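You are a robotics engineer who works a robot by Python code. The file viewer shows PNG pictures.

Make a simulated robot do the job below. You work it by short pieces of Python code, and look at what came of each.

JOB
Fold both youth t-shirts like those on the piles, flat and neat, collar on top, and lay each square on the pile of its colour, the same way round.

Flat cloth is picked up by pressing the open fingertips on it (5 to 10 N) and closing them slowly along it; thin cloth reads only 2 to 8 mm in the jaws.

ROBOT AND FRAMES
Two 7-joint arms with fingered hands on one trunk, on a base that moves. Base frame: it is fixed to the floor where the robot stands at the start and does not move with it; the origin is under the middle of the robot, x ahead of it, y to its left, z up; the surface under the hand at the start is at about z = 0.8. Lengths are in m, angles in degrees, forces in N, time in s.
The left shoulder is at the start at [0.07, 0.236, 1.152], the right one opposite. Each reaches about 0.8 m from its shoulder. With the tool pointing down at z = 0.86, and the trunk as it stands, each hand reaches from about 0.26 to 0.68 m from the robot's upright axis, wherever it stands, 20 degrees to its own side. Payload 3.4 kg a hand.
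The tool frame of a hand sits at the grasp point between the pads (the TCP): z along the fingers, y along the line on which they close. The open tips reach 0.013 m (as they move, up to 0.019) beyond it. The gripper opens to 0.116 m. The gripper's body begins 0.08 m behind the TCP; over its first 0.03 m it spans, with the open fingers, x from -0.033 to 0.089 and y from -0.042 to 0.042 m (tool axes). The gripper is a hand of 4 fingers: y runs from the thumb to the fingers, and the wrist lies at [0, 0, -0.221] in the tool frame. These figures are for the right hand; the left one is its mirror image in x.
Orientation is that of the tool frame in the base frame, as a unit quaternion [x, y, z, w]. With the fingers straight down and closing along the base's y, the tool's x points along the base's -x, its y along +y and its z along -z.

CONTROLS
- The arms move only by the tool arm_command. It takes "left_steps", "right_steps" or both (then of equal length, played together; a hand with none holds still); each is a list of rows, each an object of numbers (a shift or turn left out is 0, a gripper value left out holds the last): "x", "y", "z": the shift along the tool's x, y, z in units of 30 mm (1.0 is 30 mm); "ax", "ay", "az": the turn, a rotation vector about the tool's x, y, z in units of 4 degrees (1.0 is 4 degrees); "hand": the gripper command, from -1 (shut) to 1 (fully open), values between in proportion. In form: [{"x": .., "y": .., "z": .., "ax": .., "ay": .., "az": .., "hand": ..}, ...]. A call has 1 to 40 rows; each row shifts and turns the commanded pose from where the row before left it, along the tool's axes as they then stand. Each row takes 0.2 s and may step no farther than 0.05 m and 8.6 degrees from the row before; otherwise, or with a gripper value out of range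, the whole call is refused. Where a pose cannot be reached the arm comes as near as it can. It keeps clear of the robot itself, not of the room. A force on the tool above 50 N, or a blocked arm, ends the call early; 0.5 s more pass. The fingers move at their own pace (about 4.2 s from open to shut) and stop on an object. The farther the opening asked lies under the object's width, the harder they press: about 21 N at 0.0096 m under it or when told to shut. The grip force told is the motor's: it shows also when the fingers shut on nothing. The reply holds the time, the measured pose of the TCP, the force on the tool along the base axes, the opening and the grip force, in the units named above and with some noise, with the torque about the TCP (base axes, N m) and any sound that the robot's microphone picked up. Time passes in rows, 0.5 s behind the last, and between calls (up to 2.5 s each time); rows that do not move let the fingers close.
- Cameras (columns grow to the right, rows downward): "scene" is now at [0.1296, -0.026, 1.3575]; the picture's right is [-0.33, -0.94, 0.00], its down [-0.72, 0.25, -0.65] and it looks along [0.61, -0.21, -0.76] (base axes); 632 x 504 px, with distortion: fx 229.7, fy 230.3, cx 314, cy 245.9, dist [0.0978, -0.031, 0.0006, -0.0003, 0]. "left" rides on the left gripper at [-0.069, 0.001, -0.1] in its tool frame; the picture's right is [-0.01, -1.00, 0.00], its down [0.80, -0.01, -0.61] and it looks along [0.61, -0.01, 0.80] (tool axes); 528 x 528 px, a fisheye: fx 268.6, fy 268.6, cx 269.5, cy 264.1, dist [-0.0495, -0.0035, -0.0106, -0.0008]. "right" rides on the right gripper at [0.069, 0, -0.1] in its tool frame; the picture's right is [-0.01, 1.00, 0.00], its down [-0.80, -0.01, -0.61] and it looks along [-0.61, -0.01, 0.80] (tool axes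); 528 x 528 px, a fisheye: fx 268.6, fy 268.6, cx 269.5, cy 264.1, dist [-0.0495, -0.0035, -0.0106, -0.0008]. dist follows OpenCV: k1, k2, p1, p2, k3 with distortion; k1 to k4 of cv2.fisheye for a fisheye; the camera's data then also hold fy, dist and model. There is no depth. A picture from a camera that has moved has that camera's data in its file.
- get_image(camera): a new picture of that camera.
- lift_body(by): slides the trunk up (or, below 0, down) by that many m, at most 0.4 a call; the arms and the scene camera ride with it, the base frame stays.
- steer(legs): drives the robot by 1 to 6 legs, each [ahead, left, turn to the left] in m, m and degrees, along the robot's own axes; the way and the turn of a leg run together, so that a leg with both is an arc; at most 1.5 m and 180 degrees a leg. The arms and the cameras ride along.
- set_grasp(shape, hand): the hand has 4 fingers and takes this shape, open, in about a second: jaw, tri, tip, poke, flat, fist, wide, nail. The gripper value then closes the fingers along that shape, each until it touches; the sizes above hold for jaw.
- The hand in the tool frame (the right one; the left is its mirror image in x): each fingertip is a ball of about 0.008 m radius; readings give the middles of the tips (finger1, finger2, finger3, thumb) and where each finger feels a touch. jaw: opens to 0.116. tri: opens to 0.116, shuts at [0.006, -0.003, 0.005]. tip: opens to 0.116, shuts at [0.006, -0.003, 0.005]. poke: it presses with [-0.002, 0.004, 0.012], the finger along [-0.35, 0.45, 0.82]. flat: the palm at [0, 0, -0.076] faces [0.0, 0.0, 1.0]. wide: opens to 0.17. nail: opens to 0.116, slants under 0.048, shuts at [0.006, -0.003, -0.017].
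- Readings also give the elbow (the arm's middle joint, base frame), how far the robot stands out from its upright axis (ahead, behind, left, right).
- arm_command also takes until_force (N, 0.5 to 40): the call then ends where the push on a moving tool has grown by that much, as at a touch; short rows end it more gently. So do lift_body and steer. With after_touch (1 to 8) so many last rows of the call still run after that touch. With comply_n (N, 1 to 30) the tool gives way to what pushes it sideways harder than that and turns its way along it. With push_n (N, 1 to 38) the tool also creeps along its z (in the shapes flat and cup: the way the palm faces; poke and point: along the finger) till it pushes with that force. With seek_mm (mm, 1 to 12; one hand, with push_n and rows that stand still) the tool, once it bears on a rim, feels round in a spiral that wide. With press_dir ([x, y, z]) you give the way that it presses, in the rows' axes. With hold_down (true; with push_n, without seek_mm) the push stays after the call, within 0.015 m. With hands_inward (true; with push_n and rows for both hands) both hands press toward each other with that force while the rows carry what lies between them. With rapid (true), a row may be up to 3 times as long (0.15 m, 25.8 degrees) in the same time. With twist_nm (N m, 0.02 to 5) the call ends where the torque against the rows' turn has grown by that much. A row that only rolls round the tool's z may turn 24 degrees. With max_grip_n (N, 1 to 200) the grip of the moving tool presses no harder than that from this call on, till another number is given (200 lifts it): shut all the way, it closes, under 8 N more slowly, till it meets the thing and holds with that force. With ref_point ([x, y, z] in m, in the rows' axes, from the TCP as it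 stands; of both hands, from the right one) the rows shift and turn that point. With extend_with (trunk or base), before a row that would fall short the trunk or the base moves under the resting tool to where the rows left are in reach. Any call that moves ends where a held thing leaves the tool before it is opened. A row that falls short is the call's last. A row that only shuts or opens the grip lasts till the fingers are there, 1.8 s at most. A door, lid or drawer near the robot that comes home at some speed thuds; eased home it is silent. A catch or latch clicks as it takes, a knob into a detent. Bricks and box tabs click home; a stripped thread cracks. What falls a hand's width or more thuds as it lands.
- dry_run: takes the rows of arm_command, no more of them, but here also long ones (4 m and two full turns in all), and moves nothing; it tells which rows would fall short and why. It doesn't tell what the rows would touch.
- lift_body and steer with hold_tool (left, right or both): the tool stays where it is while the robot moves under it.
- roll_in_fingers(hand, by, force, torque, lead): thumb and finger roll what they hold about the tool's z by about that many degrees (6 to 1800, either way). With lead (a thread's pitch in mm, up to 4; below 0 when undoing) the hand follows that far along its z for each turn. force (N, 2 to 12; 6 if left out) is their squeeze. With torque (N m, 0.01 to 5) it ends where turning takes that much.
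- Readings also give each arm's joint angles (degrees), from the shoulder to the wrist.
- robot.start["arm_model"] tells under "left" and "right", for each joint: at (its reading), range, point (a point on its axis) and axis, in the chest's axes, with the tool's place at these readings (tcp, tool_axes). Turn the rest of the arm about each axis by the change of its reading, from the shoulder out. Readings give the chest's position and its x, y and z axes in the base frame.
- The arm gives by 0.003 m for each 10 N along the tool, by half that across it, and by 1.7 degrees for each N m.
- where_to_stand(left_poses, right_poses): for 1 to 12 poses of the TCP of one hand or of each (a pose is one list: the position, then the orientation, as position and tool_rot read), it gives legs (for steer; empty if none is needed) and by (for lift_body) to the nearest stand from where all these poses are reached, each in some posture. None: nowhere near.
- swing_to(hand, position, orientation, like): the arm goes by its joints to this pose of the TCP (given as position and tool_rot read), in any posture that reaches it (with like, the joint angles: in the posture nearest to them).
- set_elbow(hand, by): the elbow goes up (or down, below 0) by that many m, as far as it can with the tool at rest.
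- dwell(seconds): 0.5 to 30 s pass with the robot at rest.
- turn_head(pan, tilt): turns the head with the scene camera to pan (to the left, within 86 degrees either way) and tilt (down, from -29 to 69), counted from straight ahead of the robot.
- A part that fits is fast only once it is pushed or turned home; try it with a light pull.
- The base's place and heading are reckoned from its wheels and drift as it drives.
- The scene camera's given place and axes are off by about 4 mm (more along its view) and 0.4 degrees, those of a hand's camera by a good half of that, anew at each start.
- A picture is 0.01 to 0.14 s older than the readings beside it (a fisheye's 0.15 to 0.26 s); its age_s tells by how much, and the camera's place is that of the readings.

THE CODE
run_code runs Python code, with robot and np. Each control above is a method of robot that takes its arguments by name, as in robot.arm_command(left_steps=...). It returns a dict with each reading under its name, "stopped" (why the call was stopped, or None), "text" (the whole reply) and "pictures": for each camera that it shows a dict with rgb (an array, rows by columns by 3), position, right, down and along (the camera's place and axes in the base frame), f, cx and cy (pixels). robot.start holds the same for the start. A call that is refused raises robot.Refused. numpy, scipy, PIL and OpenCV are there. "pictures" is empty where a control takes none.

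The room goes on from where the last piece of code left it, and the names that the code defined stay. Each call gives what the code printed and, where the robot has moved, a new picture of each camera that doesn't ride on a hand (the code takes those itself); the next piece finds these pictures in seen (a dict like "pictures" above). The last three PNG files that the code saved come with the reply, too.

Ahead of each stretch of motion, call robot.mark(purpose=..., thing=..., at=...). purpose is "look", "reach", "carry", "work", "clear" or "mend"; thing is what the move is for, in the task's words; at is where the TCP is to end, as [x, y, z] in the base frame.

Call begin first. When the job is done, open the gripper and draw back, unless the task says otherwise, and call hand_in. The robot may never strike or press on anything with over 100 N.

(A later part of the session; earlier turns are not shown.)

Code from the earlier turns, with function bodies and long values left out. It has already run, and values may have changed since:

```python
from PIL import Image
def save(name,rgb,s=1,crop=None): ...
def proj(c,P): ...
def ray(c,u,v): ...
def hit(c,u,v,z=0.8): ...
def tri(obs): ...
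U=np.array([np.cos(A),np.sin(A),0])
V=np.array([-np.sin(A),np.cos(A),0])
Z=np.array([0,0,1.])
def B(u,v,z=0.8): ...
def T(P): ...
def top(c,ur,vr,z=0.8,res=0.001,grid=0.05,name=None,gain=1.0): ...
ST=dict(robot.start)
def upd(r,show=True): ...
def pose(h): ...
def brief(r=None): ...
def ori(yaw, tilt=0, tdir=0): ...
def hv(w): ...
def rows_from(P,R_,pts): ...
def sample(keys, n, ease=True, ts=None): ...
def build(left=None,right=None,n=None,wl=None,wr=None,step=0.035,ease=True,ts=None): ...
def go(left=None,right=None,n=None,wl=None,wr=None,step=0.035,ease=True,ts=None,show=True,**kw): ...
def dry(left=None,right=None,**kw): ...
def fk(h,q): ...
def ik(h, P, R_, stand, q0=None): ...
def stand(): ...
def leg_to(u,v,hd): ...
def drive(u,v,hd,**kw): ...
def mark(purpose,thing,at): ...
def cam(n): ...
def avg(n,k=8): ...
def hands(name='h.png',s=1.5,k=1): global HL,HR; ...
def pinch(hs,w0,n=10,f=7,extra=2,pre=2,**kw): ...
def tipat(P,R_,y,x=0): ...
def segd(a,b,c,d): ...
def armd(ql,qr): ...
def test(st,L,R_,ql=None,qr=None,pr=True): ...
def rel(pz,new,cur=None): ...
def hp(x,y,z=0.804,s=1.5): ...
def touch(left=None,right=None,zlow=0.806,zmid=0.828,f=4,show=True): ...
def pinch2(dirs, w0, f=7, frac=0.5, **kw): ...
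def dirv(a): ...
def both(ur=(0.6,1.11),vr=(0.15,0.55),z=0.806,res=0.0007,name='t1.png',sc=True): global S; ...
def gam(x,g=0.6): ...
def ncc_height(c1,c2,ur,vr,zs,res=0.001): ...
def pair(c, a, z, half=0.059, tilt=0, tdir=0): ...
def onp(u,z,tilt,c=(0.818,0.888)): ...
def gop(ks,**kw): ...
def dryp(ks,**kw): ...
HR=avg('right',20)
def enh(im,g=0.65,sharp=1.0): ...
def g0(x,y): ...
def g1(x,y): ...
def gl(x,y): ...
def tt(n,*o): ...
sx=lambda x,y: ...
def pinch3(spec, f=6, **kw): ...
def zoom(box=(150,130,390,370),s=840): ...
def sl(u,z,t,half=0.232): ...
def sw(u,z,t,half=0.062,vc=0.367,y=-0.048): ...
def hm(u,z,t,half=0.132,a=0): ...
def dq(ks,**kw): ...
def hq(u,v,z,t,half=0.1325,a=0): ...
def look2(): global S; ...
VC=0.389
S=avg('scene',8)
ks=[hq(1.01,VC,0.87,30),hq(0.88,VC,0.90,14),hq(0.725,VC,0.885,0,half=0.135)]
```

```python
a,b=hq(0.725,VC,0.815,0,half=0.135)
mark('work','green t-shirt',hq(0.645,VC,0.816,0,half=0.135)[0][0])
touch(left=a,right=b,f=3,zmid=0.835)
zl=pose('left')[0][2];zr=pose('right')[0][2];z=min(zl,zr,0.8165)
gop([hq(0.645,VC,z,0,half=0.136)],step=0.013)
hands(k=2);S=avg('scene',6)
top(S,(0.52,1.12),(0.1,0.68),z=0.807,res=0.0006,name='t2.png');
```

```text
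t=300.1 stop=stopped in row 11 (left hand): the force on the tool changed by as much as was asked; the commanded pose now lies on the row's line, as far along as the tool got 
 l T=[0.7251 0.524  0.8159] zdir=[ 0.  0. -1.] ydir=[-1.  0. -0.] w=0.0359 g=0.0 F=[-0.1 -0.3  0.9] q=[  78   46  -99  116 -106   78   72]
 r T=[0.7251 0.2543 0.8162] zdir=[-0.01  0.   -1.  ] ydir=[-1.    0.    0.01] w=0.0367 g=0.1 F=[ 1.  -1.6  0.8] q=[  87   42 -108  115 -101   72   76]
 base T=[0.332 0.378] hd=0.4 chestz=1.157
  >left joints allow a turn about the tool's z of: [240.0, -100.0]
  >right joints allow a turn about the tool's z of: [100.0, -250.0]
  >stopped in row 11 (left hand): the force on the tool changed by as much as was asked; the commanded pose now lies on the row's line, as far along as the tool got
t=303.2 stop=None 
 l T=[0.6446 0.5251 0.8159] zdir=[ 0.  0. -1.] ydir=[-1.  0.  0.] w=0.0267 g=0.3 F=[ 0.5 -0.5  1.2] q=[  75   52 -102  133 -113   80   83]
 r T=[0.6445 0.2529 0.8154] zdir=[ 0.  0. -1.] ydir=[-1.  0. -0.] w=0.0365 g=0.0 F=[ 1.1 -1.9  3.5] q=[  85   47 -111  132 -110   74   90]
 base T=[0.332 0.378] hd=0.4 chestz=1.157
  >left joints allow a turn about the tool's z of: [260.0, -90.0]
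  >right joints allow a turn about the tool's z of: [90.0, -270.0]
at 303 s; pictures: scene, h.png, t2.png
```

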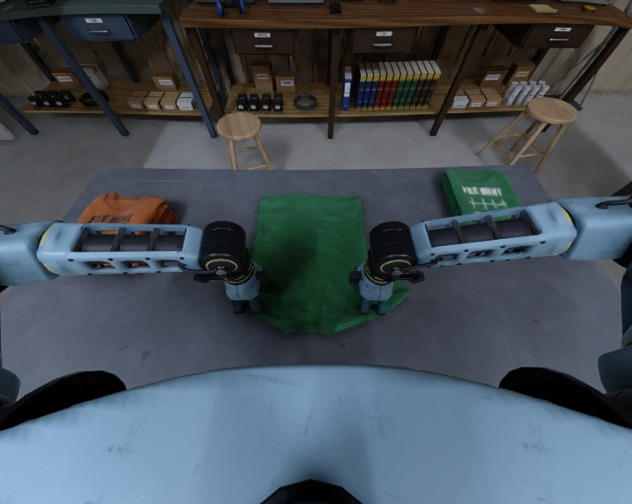

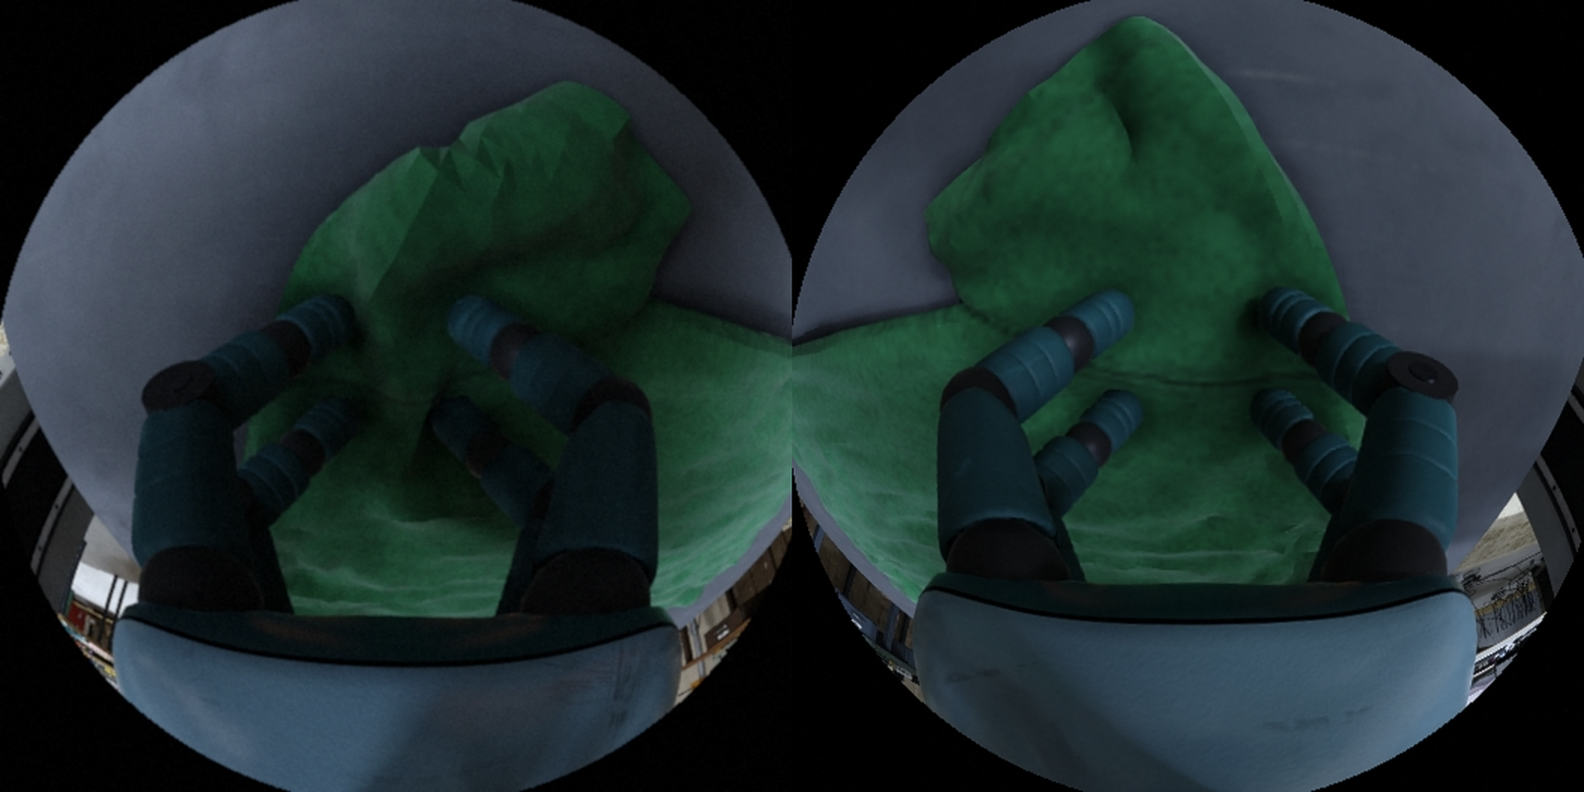

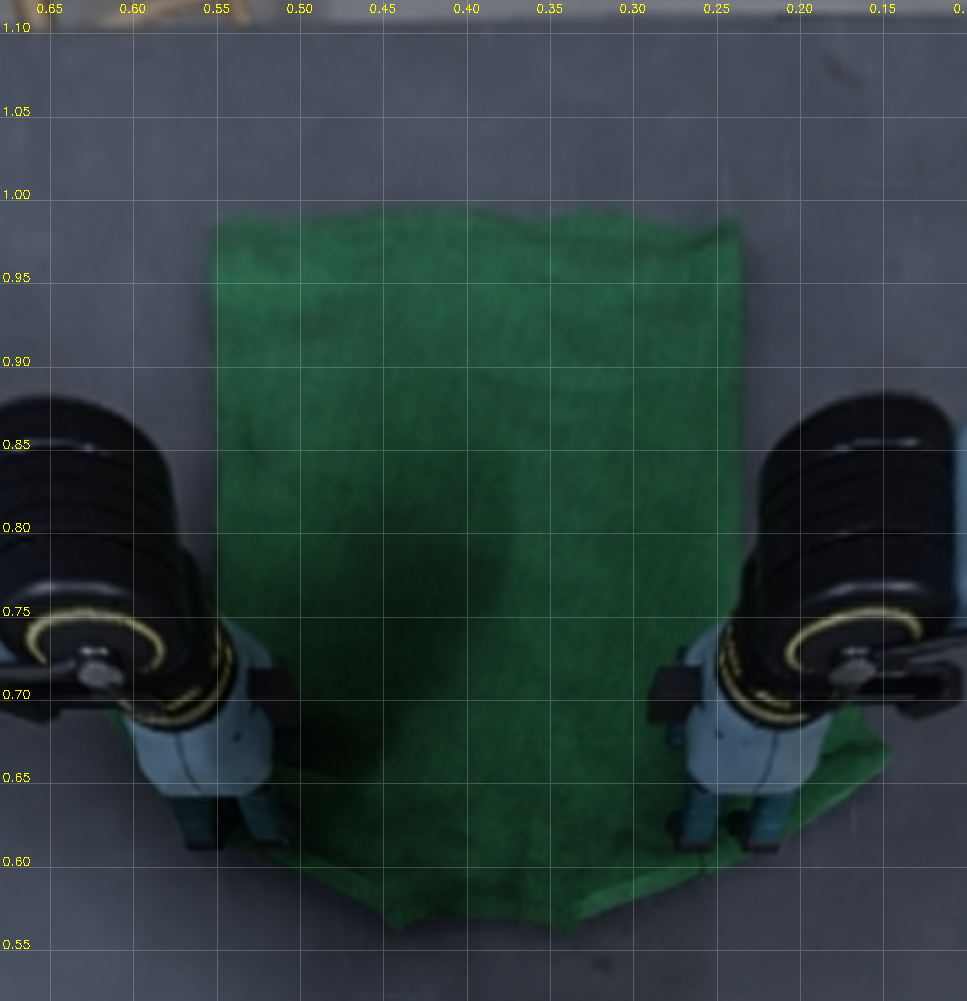

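```python
hands(k=8)
a=top(HL,(0.56,0.78),(0.46,0.68),z=0.81,res=0.00028,grid=0.02)
b=top(HR,(0.56,0.78),(0.10,0.32),z=0.81,res=0.00028,grid=0.02)
Image.fromarray(enh(np.hstack([a,b]))).save('t1.png')
print({k:ST[k] for k in ST if 'left' in k})
```

```text
{'left_position': [0.7844, 0.2757, 0.8159], 'left_tool_rot': [-0.574, 0.819, 0.0, 0.0], 'left_contact_force': [0.3, -0.6, 1.2], 'left_ft_torque': [0.04, 0.04, 0.0], 'left_gripper_width': 0.0267, 'left_grip_force': 0.3, 'left_shape': 'jaw', 'left_fingertips': [[-0.0191, 0.02, 0.0044], [0.0186, 0.0205, 0.0042], [0.0188, -0.0203, 0.0045], [-0.0184, -0.0217, 0.0047]], 'left_joint angles': [75.4, 52.5, -101.7, 132.9, -112.8, 79.5, 83.0], 'left_elbow': [0.822, 0.571, 1.104], 'trunk travel left (down, up)': [-0.664, 0.276], "left joints allow a turn about the tool's z of": [260.0, -90.0], 'left_mean force': [1.31, -1.2, 6.69], 'stopped in row 4 (left hand)': "the force on the tool changed by as much as was asked; the commanded pose now lies on the row's line, as far along as the tool got", 'stopped in row 11 (left hand)': "the force on the tool changed by as much as was asked; the commanded pose now lies on the row's line, as far along as the tool got"}
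at 303 s; pictures: h.png, t1.png
```

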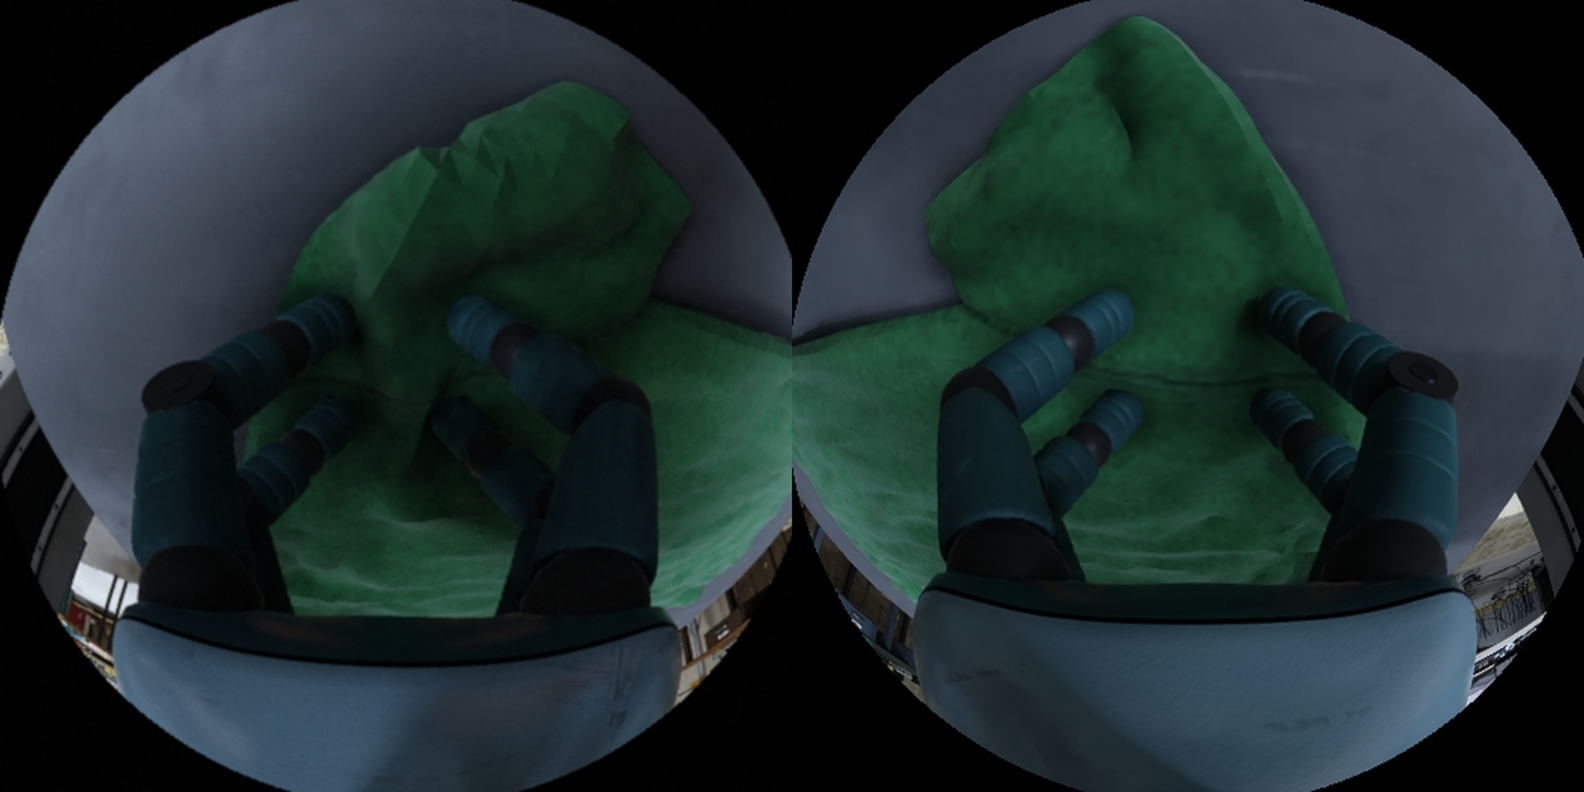

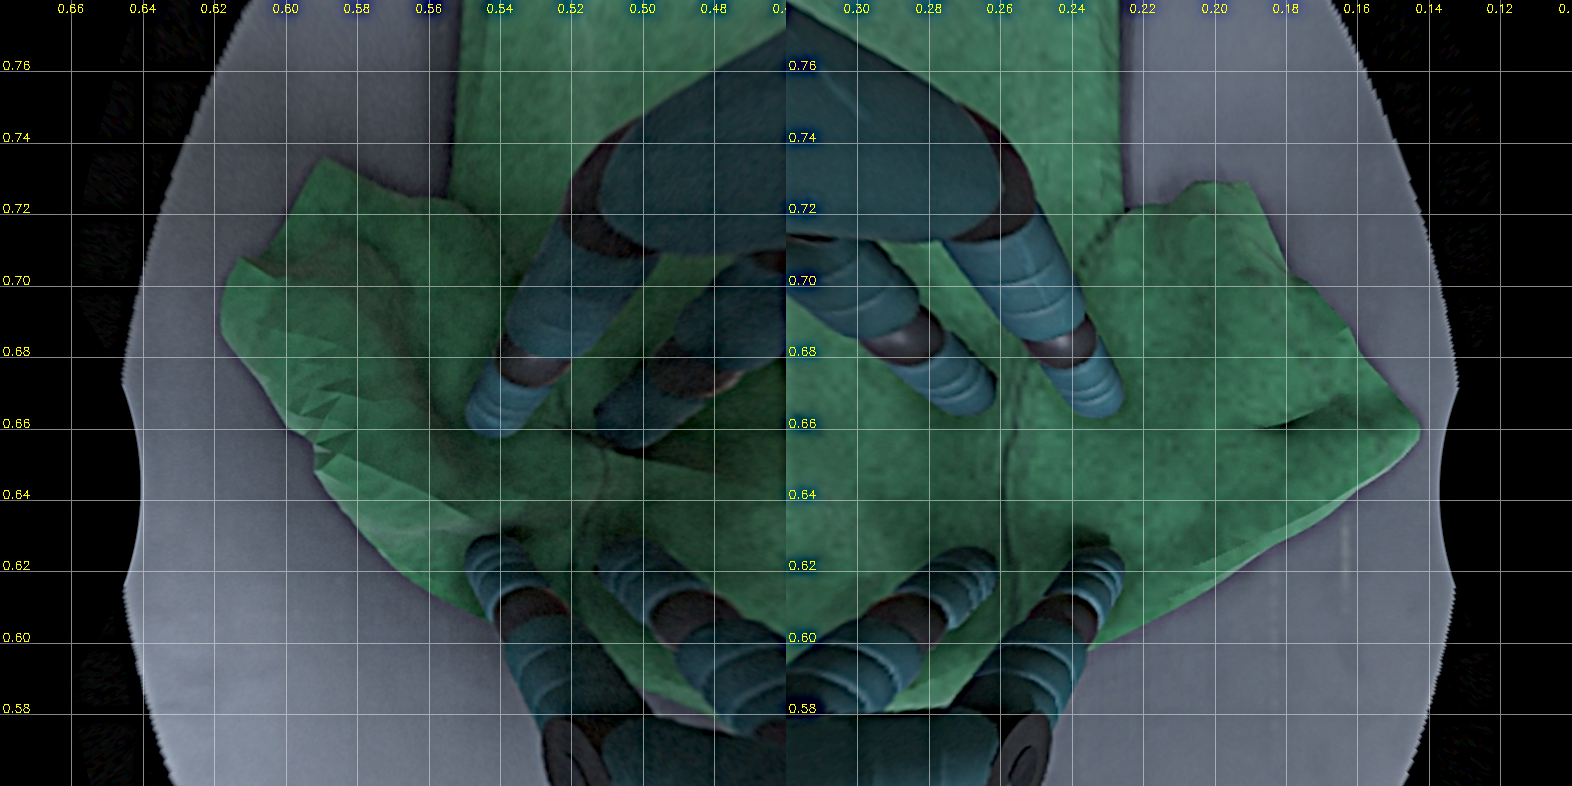

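```python
NS=(0.30,0.29,-30,1.157)
HLh=(B(0.955,0.256,0.885),ori(90));HRh=(B(0.674,0.185,0.885),ori(302))
Lp=rel(HLh,NS);Rp=rel(HRh,NS)
print(T(Lp[0]),T(Rp[0]))
l0=pose('left');r0=pose('right')
L=[(l0[0]+0.04*Z,l0[1]),(B(0.76,0.60,0.90),ori(150)),Lp]
Rr=[(r0[0]+0.04*Z,r0[1]),(B(0.675,0.35,0.895),ori(250)),Rp]
dry(left=L,right=Rr,wl=0.036,wr=0.036)
print(test(NS,[HLh,(B(0.955,0.186,0.82),ori(90)),(B(0.955,0.28,0.83),ori(90,38,270))],[HRh,(B(0.674,0.115,0.82),ori(302)),(B(0.674,0.37,0.835),ori(240,30,270))]))
```

```text
[0.914014   0.67987311 0.8855    ] [0.70757606 0.47643915 0.8855    ]
25 rows: every row is in reach
left fingertips at the last pose, as now bent (base frame): [[1.106, 0.355, 0.88], [1.068, 0.347, 0.88], [1.076, 0.308, 0.879], [1.113, 0.313, 0.88]]
right fingertips at the last pose, as now bent (base frame): [[0.858, 0.204, 0.88], [0.83, 0.178, 0.88], [0.795, 0.216, 0.88], [0.823, 0.242, 0.879]]
[ 83.  40. -89.  62. -93.  85. -37.] 0.0 [ 87.  -1. -97.  87. -92.  83. -64.] 0.0 0.255
[ 78.  20. -90.  38. -94.  79. -42.] 0.0 [  83.    9. -102.   88.  -97.   76.  -71.] 0.0 0.245
[ 59.  60. -72.  70. -66.  55. -65.] 0.0 [  57.  -21.  -90.   82. -136.  102.    6.] 111.0 0.193
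(np.float64(111.0), np.float64(0.193), 38)
at 303 s; pictures: scene
```

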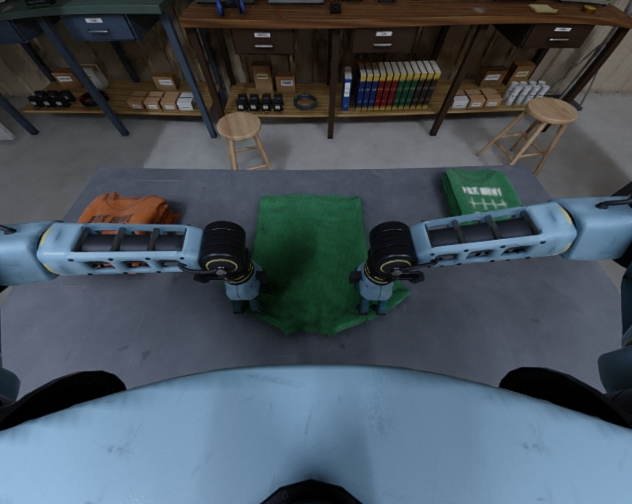

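```python
NS=(0.297,0.30,-30,stand()[3])
HLh=(B(0.955,0.256,0.88),ori(90));HRh=(B(0.674,0.18,0.88),ori(302))
Lp=rel(HLh,NS);Rp=rel(HRh,NS)
l0=pose('left');r0=pose('right')
L=[(l0[0]+0.035*Z,l0[1]),(B(0.76,0.60,0.90),ori(150)),Lp]
Rr=[(r0[0]+0.035*Z,r0[1]),(B(0.675,0.35,0.895),ori(245)),Rp]
d=dry(left=L,right=Rr,wl=0.034,wr=0.034,ts=[0,0.2,0.62,1],step=0.045)
if 'every row' in d['text']:
    mark('reach','green t-shirt right cuff and hem corner',HRh[0])
    go(left=L,right=Rr,wl=0.034,wr=0.034,ts=[0,0.2,0.62,1],step=0.045,show=False)
    drive(*NS[:3])
    hands(k=4);both((0.53,1.03),(0.1,0.66),z=0.807,res=0.0009)
```

```text
34 rows: every row is in reach
left fingertips at the last pose, as now bent (base frame): [[1.11, 0.345, 0.874], [1.073, 0.338, 0.875], [1.081, 0.299, 0.873], [1.117, 0.304, 0.874]]
right fingertips at the last pose, as now bent (base frame): [[0.864, 0.189, 0.874], [0.836, 0.163, 0.874], [0.801, 0.202, 0.874], [0.829, 0.227, 0.873]]
t=306.5 stop=None 
 l T=[0.6432 0.2724 0.8298] zdir=[-0.  0. -1.] ydir=[-0.87  0.5   0.  ] w=0.0348 g=0.0 F=[-0.2  0.   0. ] q=[  77   53 -100  134 -110   81   83]
 r T=[0.5066 0.0369 0.8303] zdir=[ 0. -0. -1.] ydir=[-0.87  0.5  -0.  ] w=0.0335 g=0.0 F=[ 0.4 -1.  -0.4] q=[  87   47 -110  133 -107   75   89]
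 base T=[0.299 0.297] hd=-29.4 chestz=1.157
at 307 s; pictures: scene, h.png, t1.png
```

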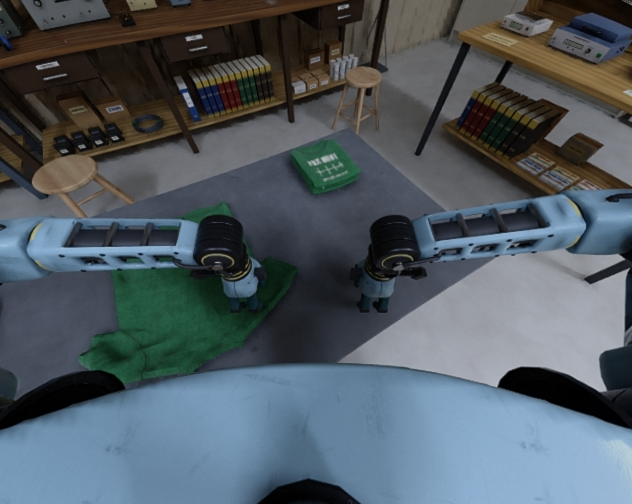

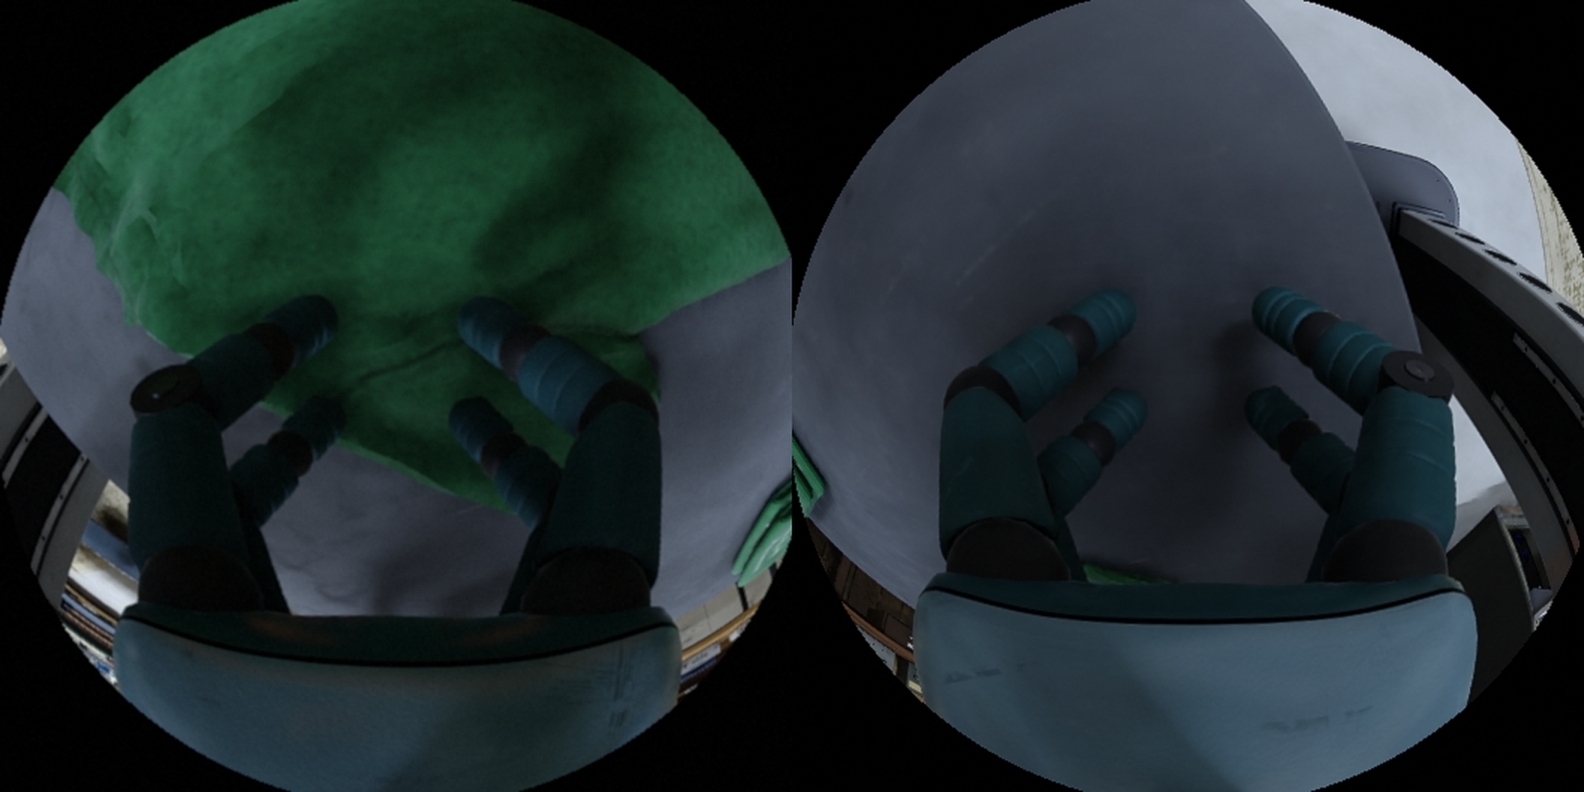

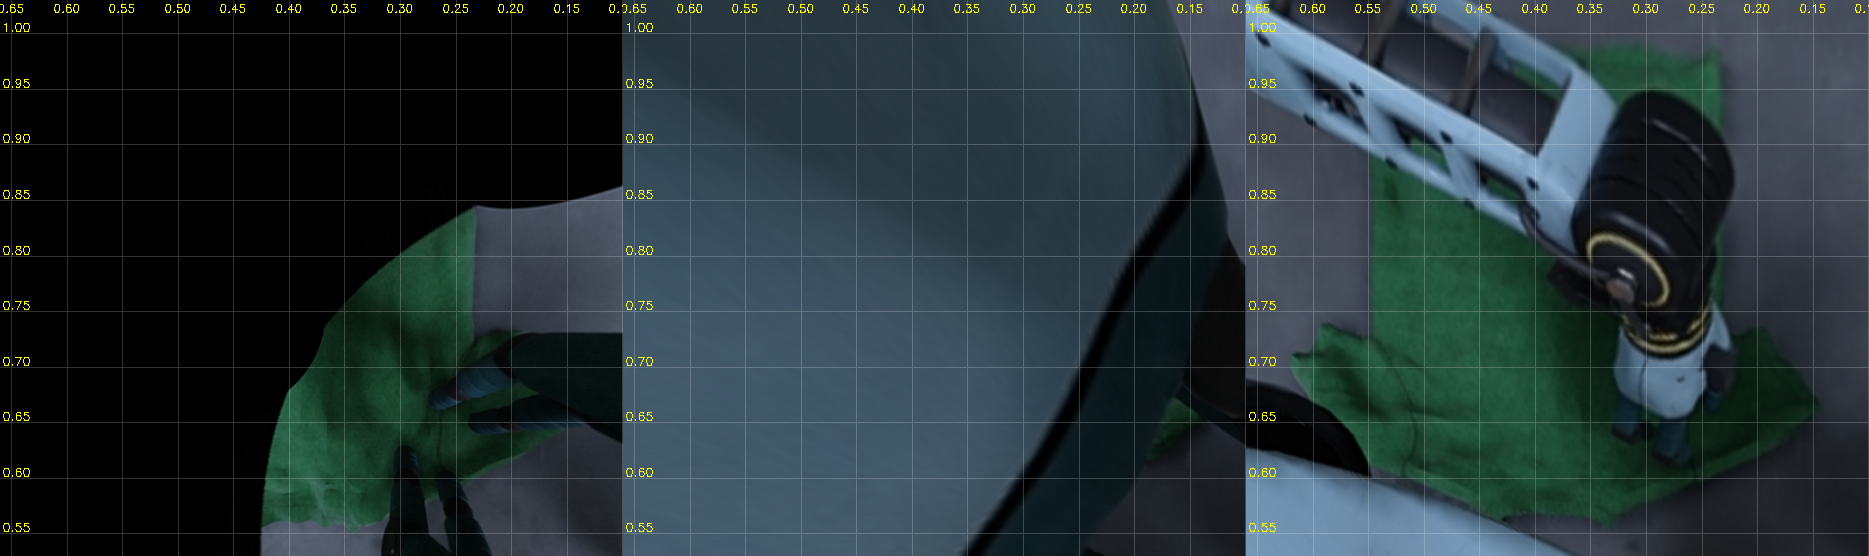

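```python
l0=pose('left');r0=pose('right')
L=[(B(0.70,0.272,0.875),ori(140)),(B(0.84,0.262,0.89),ori(112)),HLh]
Rr=[(B(0.53,0.06,0.87),ori(185)),(B(0.61,0.125,0.885),ori(250)),HRh]
d=dry(left=L,right=Rr,wl=0.034,wr=0.034,ts=[0,0.27,0.65,1],step=0.045)
if 'every row' in d['text']:
    mark('reach','green t-shirt right cuff and hem corner',HRh[0])
    go(left=L,right=Rr,wl=0.034,wr=0.034,ts=[0,0.27,0.65,1],step=0.045)
    hands(k=4);both((0.53,1.03),(0.1,0.66),z=0.807,res=0.0009)
```

```text
26 rows: every row is in reach
left fingertips at the last pose, as now bent (base frame): [[1.011, -0.066, 0.877], [0.975, -0.053, 0.877], [0.958, -0.1, 0.876], [0.993, -0.113, 0.877]]
right fingertips at the last pose, as now bent (base frame): [[0.718, -0.079, 0.876], [0.681, -0.086, 0.876], [0.67, -0.039, 0.877], [0.708, -0.031, 0.876]]
t=313.2 stop=None 
 l T=[0.9545 0.2557 0.8812] zdir=[ 0. -0. -1.] ydir=[ 0.  1. -0.] w=0.0348 g=0.1 F=[-0.2  0.  -0.1] q=[ 84  38 -90  62 -92  84 -36]
 r T=[0.6735 0.1793 0.881 ] zdir=[-0.01 -0.   -1.  ] ydir=[ 0.53 -0.85 -0.  ] w=0.0335 g=0.1 F=[-0.2 -1.2 -0.2] q=[  91    2 -100   90  -90   80  -63]
 base T=[0.299 0.297] hd=-29.4 chestz=1.158
  >left joints allow a turn about the tool's z of: [130.0, -210.0]
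  >right joints allow a turn about the tool's z of: [240.0, -100.0]
at 313 s; pictures: scene, h.png, t1.png
```

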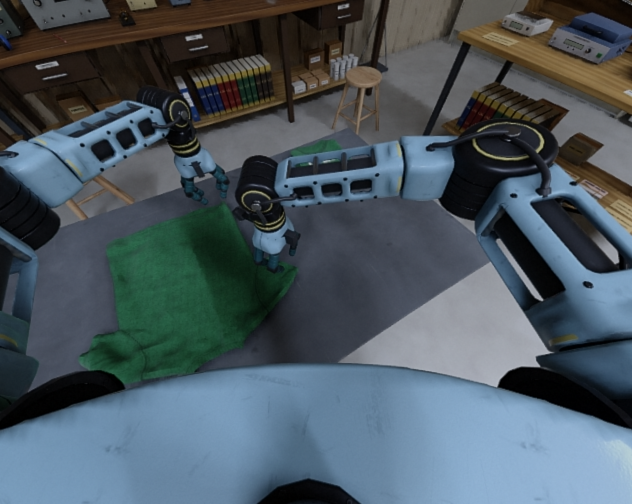

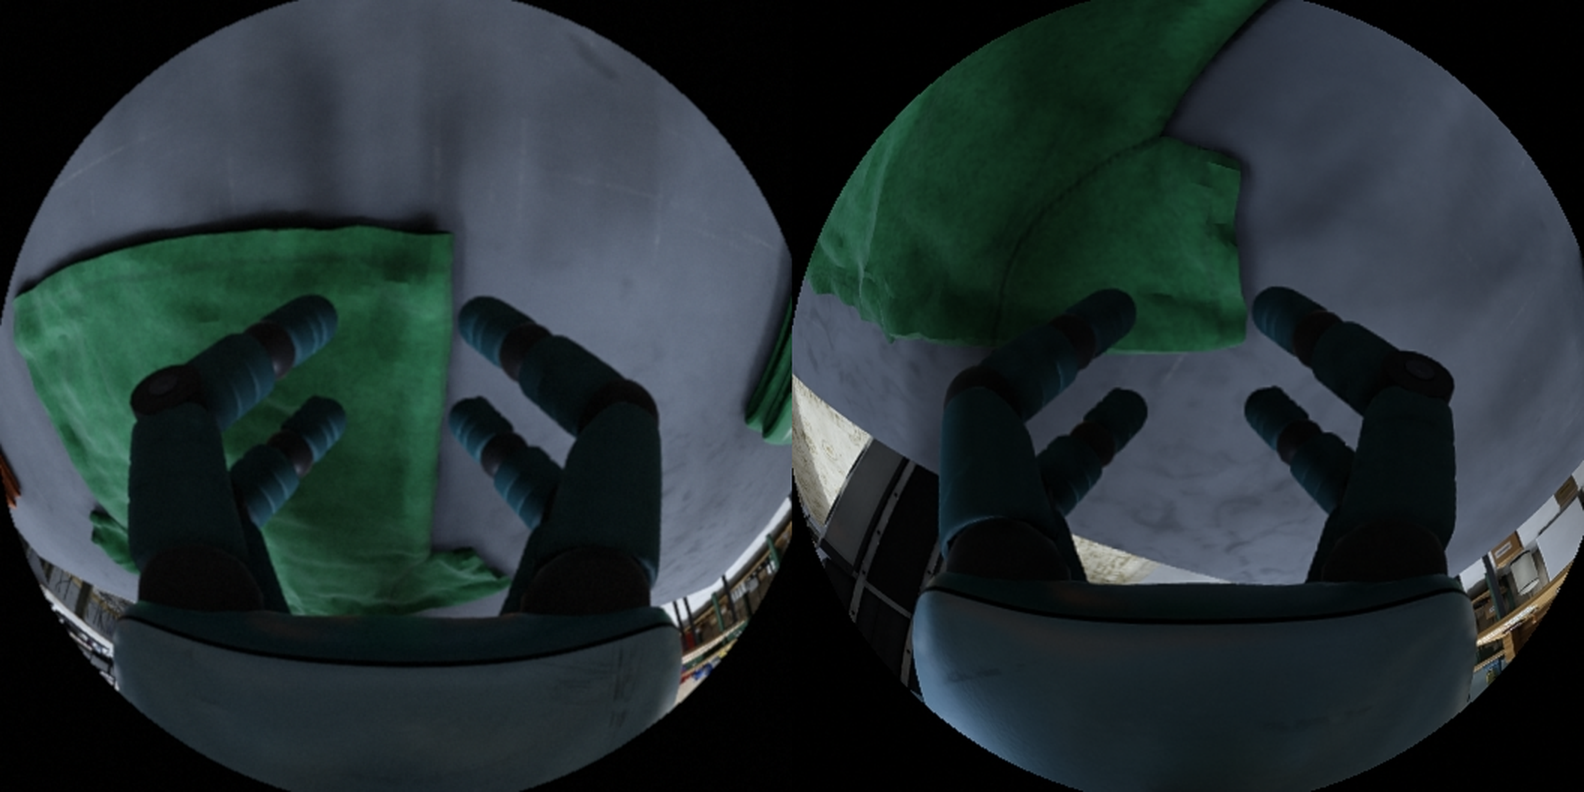

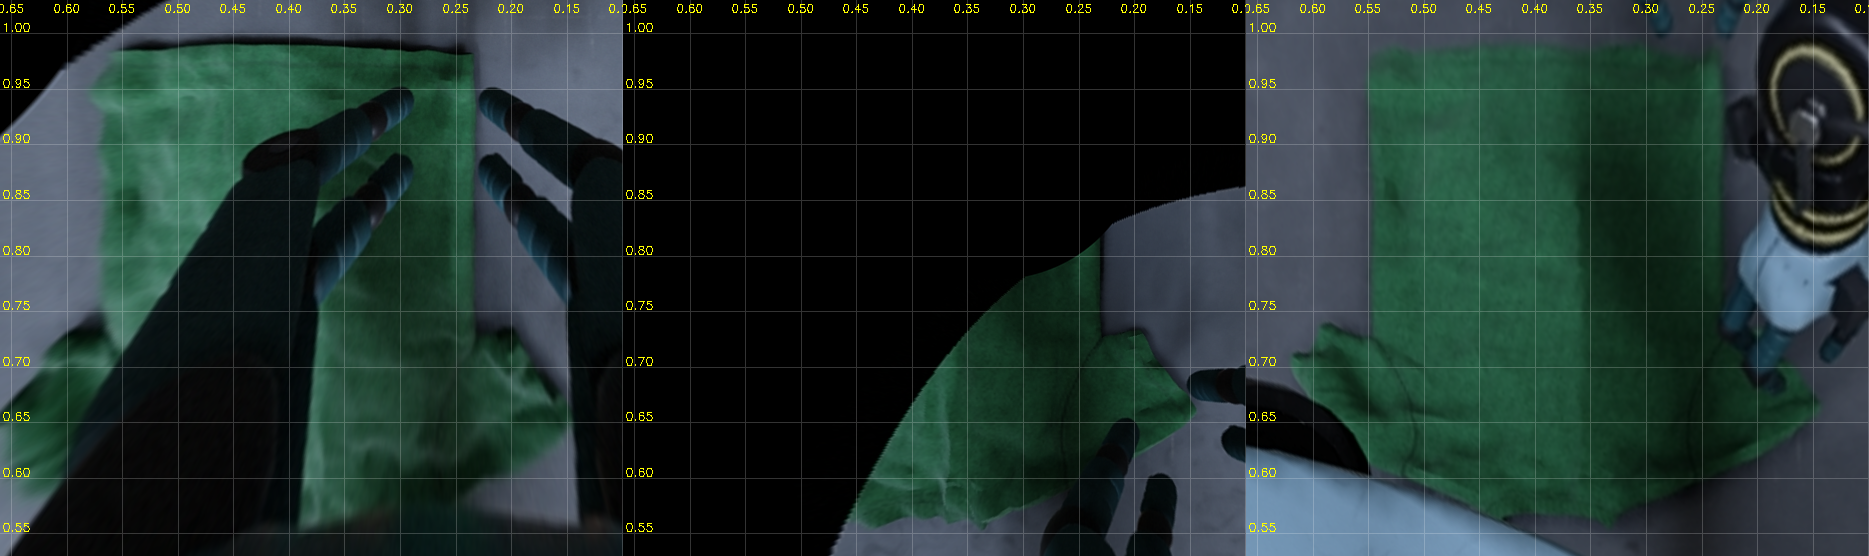

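```python
hc=hp(452,234,0.806);he=hp(447,380,0.806);c1=hp(1240,171,0.806);c2=hp(1245,343,0.806);print(hc,he,c1,c2)
al=(c1-c2)[:2];al/=np.linalg.norm(al);inw=np.array([-al[1],al[0]]);print(al,inw,np.degrees(np.arctan2(-inw[1],-inw[0])))
pc=c2[:2]+0.037*al+0.028*inw;ph=(hc[0]-0.031,hc[1]+0.027);print(pc,ph)
YR=float(np.degrees(np.arctan2(-inw[1],-inw[0]))%360)
mark('reach','green t-shirt right cuff and hem corner',B(*pc,0.814))
r=touch(left=(B(*ph),ori(90)),right=(B(*pc),ori(YR)))
r=pinch2(dict(left=V,right=-dirv(YR)),0.034,f=6,frac=0.6,max_grip_n=10)
hands(k=2);zoom()
```

```text
[0.9813 0.2346 0.806 ] [0.9023 0.2324 0.806 ] [0.7302 0.1923 0.806 ] [0.66   0.1425 0.806 ]
[0.81561326 0.57859744] [-0.57859744  0.81561326] -54.64804531609813
[0.67397696 0.18674528] (np.float64(0.9502999999999999), np.float64(0.2616))
t=316.8 stop=stopped in row 10 (right hand): the force on the tool changed by as much as was asked; the commanded pose now lies on the row's line, as far along as the tool got 
 l T=[0.9506 0.2604 0.816 ] zdir=[ 0. -0. -1.] ydir=[ 0.  1. -0.] w=0.0346 g=0.2 F=[-0.2  0.5  0.5] q=[ 78  37 -92  60 -94  77 -37]
 r T=[0.674  0.187  0.8158] zdir=[ 0. -0. -1.] ydir=[ 0.58 -0.81  0.  ] w=0.0338 g=0.0 F=[-0.9 -0.8  1.5] q=[  84   -1 -106   86  -95   74  -67]
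 base T=[0.299 0.297] hd=-29.4 chestz=1.158
  >left joints allow a turn about the tool's z of: [130.0, -210.0]
  >right joints allow a turn about the tool's z of: [240.0, -100.0]
  >stopped in row 10 (right hand): the force on the tool changed by as much as was asked; the commanded pose now lies on the row's line, as far along as the tool got
t=321.0 stop=None 
 l T=[0.9497 0.2798 0.8132] zdir=[-0.01  0.   -1.  ] ydir=[0. 1. 0.] w=0.0108 g=9.8 F=[-0.5 -1.7  7.1] q=[ 77  40 -92  62 -94  77 -38]
 r T=[0.6627 0.2025 0.8136] zdir=[ 0. -0. -1.] ydir=[ 0.58 -0.81  0.01] w=0.0108 g=10.1 F=[ 0.9 -3.1  6.5] q=[  84   -2 -106   87  -96   74  -64]
 base T=[0.299 0.297] hd=-29.4 chestz=1.158
  >left_mean force: [-0.97, -1.78, 7.14]
  >right_mean force: [-0.14, -2.7, 5.94]
  >left joints allow a turn about the tool's z of: [130.0, -210.0]
  >right joints allow a turn about the tool's z of: [240.0, -100.0]
at 321 s; pictures: scene, h.png, a.png
```

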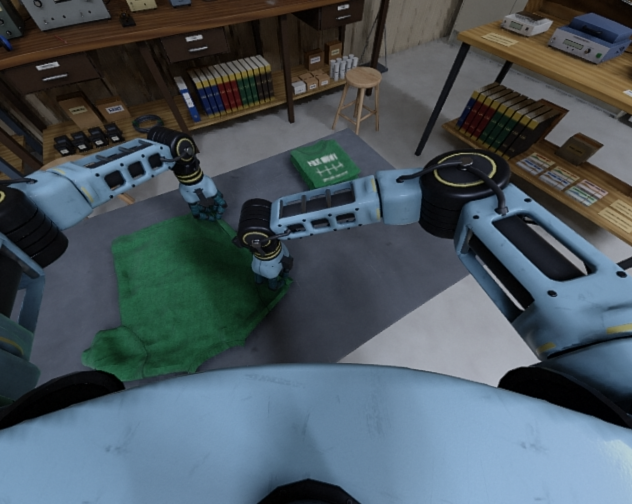

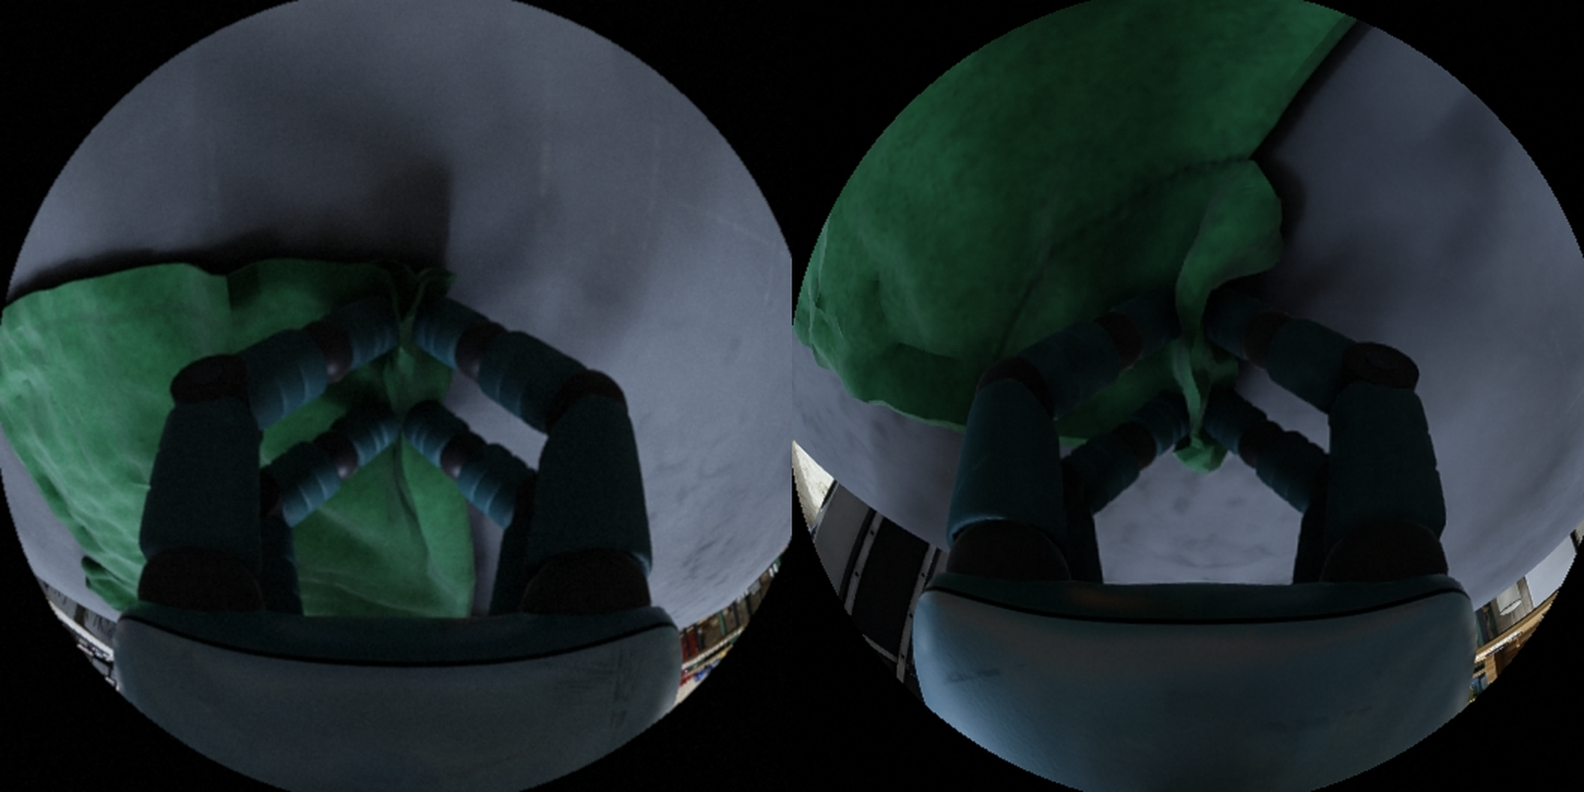

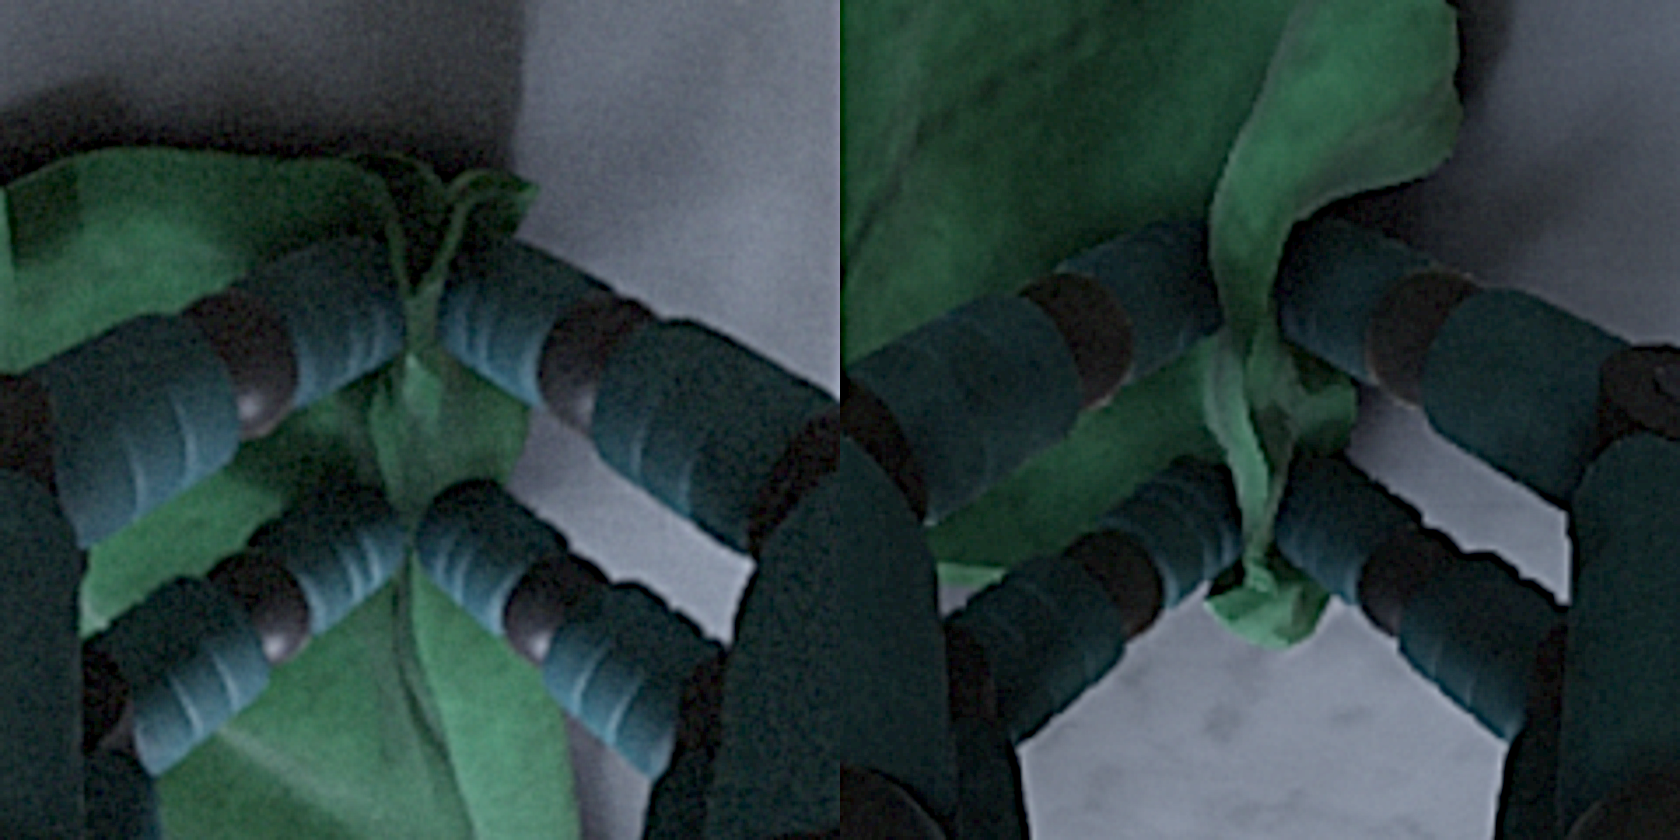

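```python
l0=pose('left');r0=pose('right')
L=[(l0[0]+0.007*Z-0.01*V,l0[1]),(l0[0]+0.008*Z-0.088*V,l0[1])]
Rr=[(r0[0]+0.007*Z-0.01*V,r0[1]),(r0[0]+0.008*Z-0.088*V+0.002*U,r0[1])]
d=dry(left=L,right=Rr,step=0.016)
if 'every row' in d['text']:
    mark('work','green t-shirt (roll the left sleeve tip out)',Rr[-1][0])
    go(left=L,right=Rr,step=0.016)
    hands(k=3);S=avg('scene',6)
    top(S,(0.5,1.05),(0.03,0.62),z=0.807,res=0.0006,name='t2.png');
```

```text
7 rows: every row is in reach
left fingertips at the last pose, as now bent (base frame): [[0.979, -0.141, 0.816], [0.944, -0.128, 0.815], [0.938, -0.143, 0.815], [0.973, -0.157, 0.815]]
right fingertips at the last pose, as now bent (base frame): [[0.685, -0.12, 0.817], [0.649, -0.131, 0.815], [0.644, -0.115, 0.815], [0.681, -0.104, 0.816]]
t=323.1 stop=None 
 l T=[0.9502 0.1921 0.8182] zdir=[-0.01  0.   -1.  ] ydir=[0. 1. 0.] w=0.0105 g=9.9 F=[-0.5  0.4  0.1] q=[ 78  21 -91  41 -93  79 -40]
 r T=[0.6654 0.1148 0.8189] zdir=[ 0.01  0.   -1.  ] ydir=[ 0.58 -0.81  0.  ] w=0.0105 g=10.0 F=[-0.1 -0.7  0. ] q=[  86   12 -106   94  -95   73  -72]
 base T=[0.299 0.297] hd=-29.4 chestz=1.158
  >left joints allow a turn about the tool's z of: [130.0, -210.0]
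  >right joints allow a turn about the tool's z of: [270.0, -100.0]
at 324 s; pictures: scene, h.png, t2.png
```

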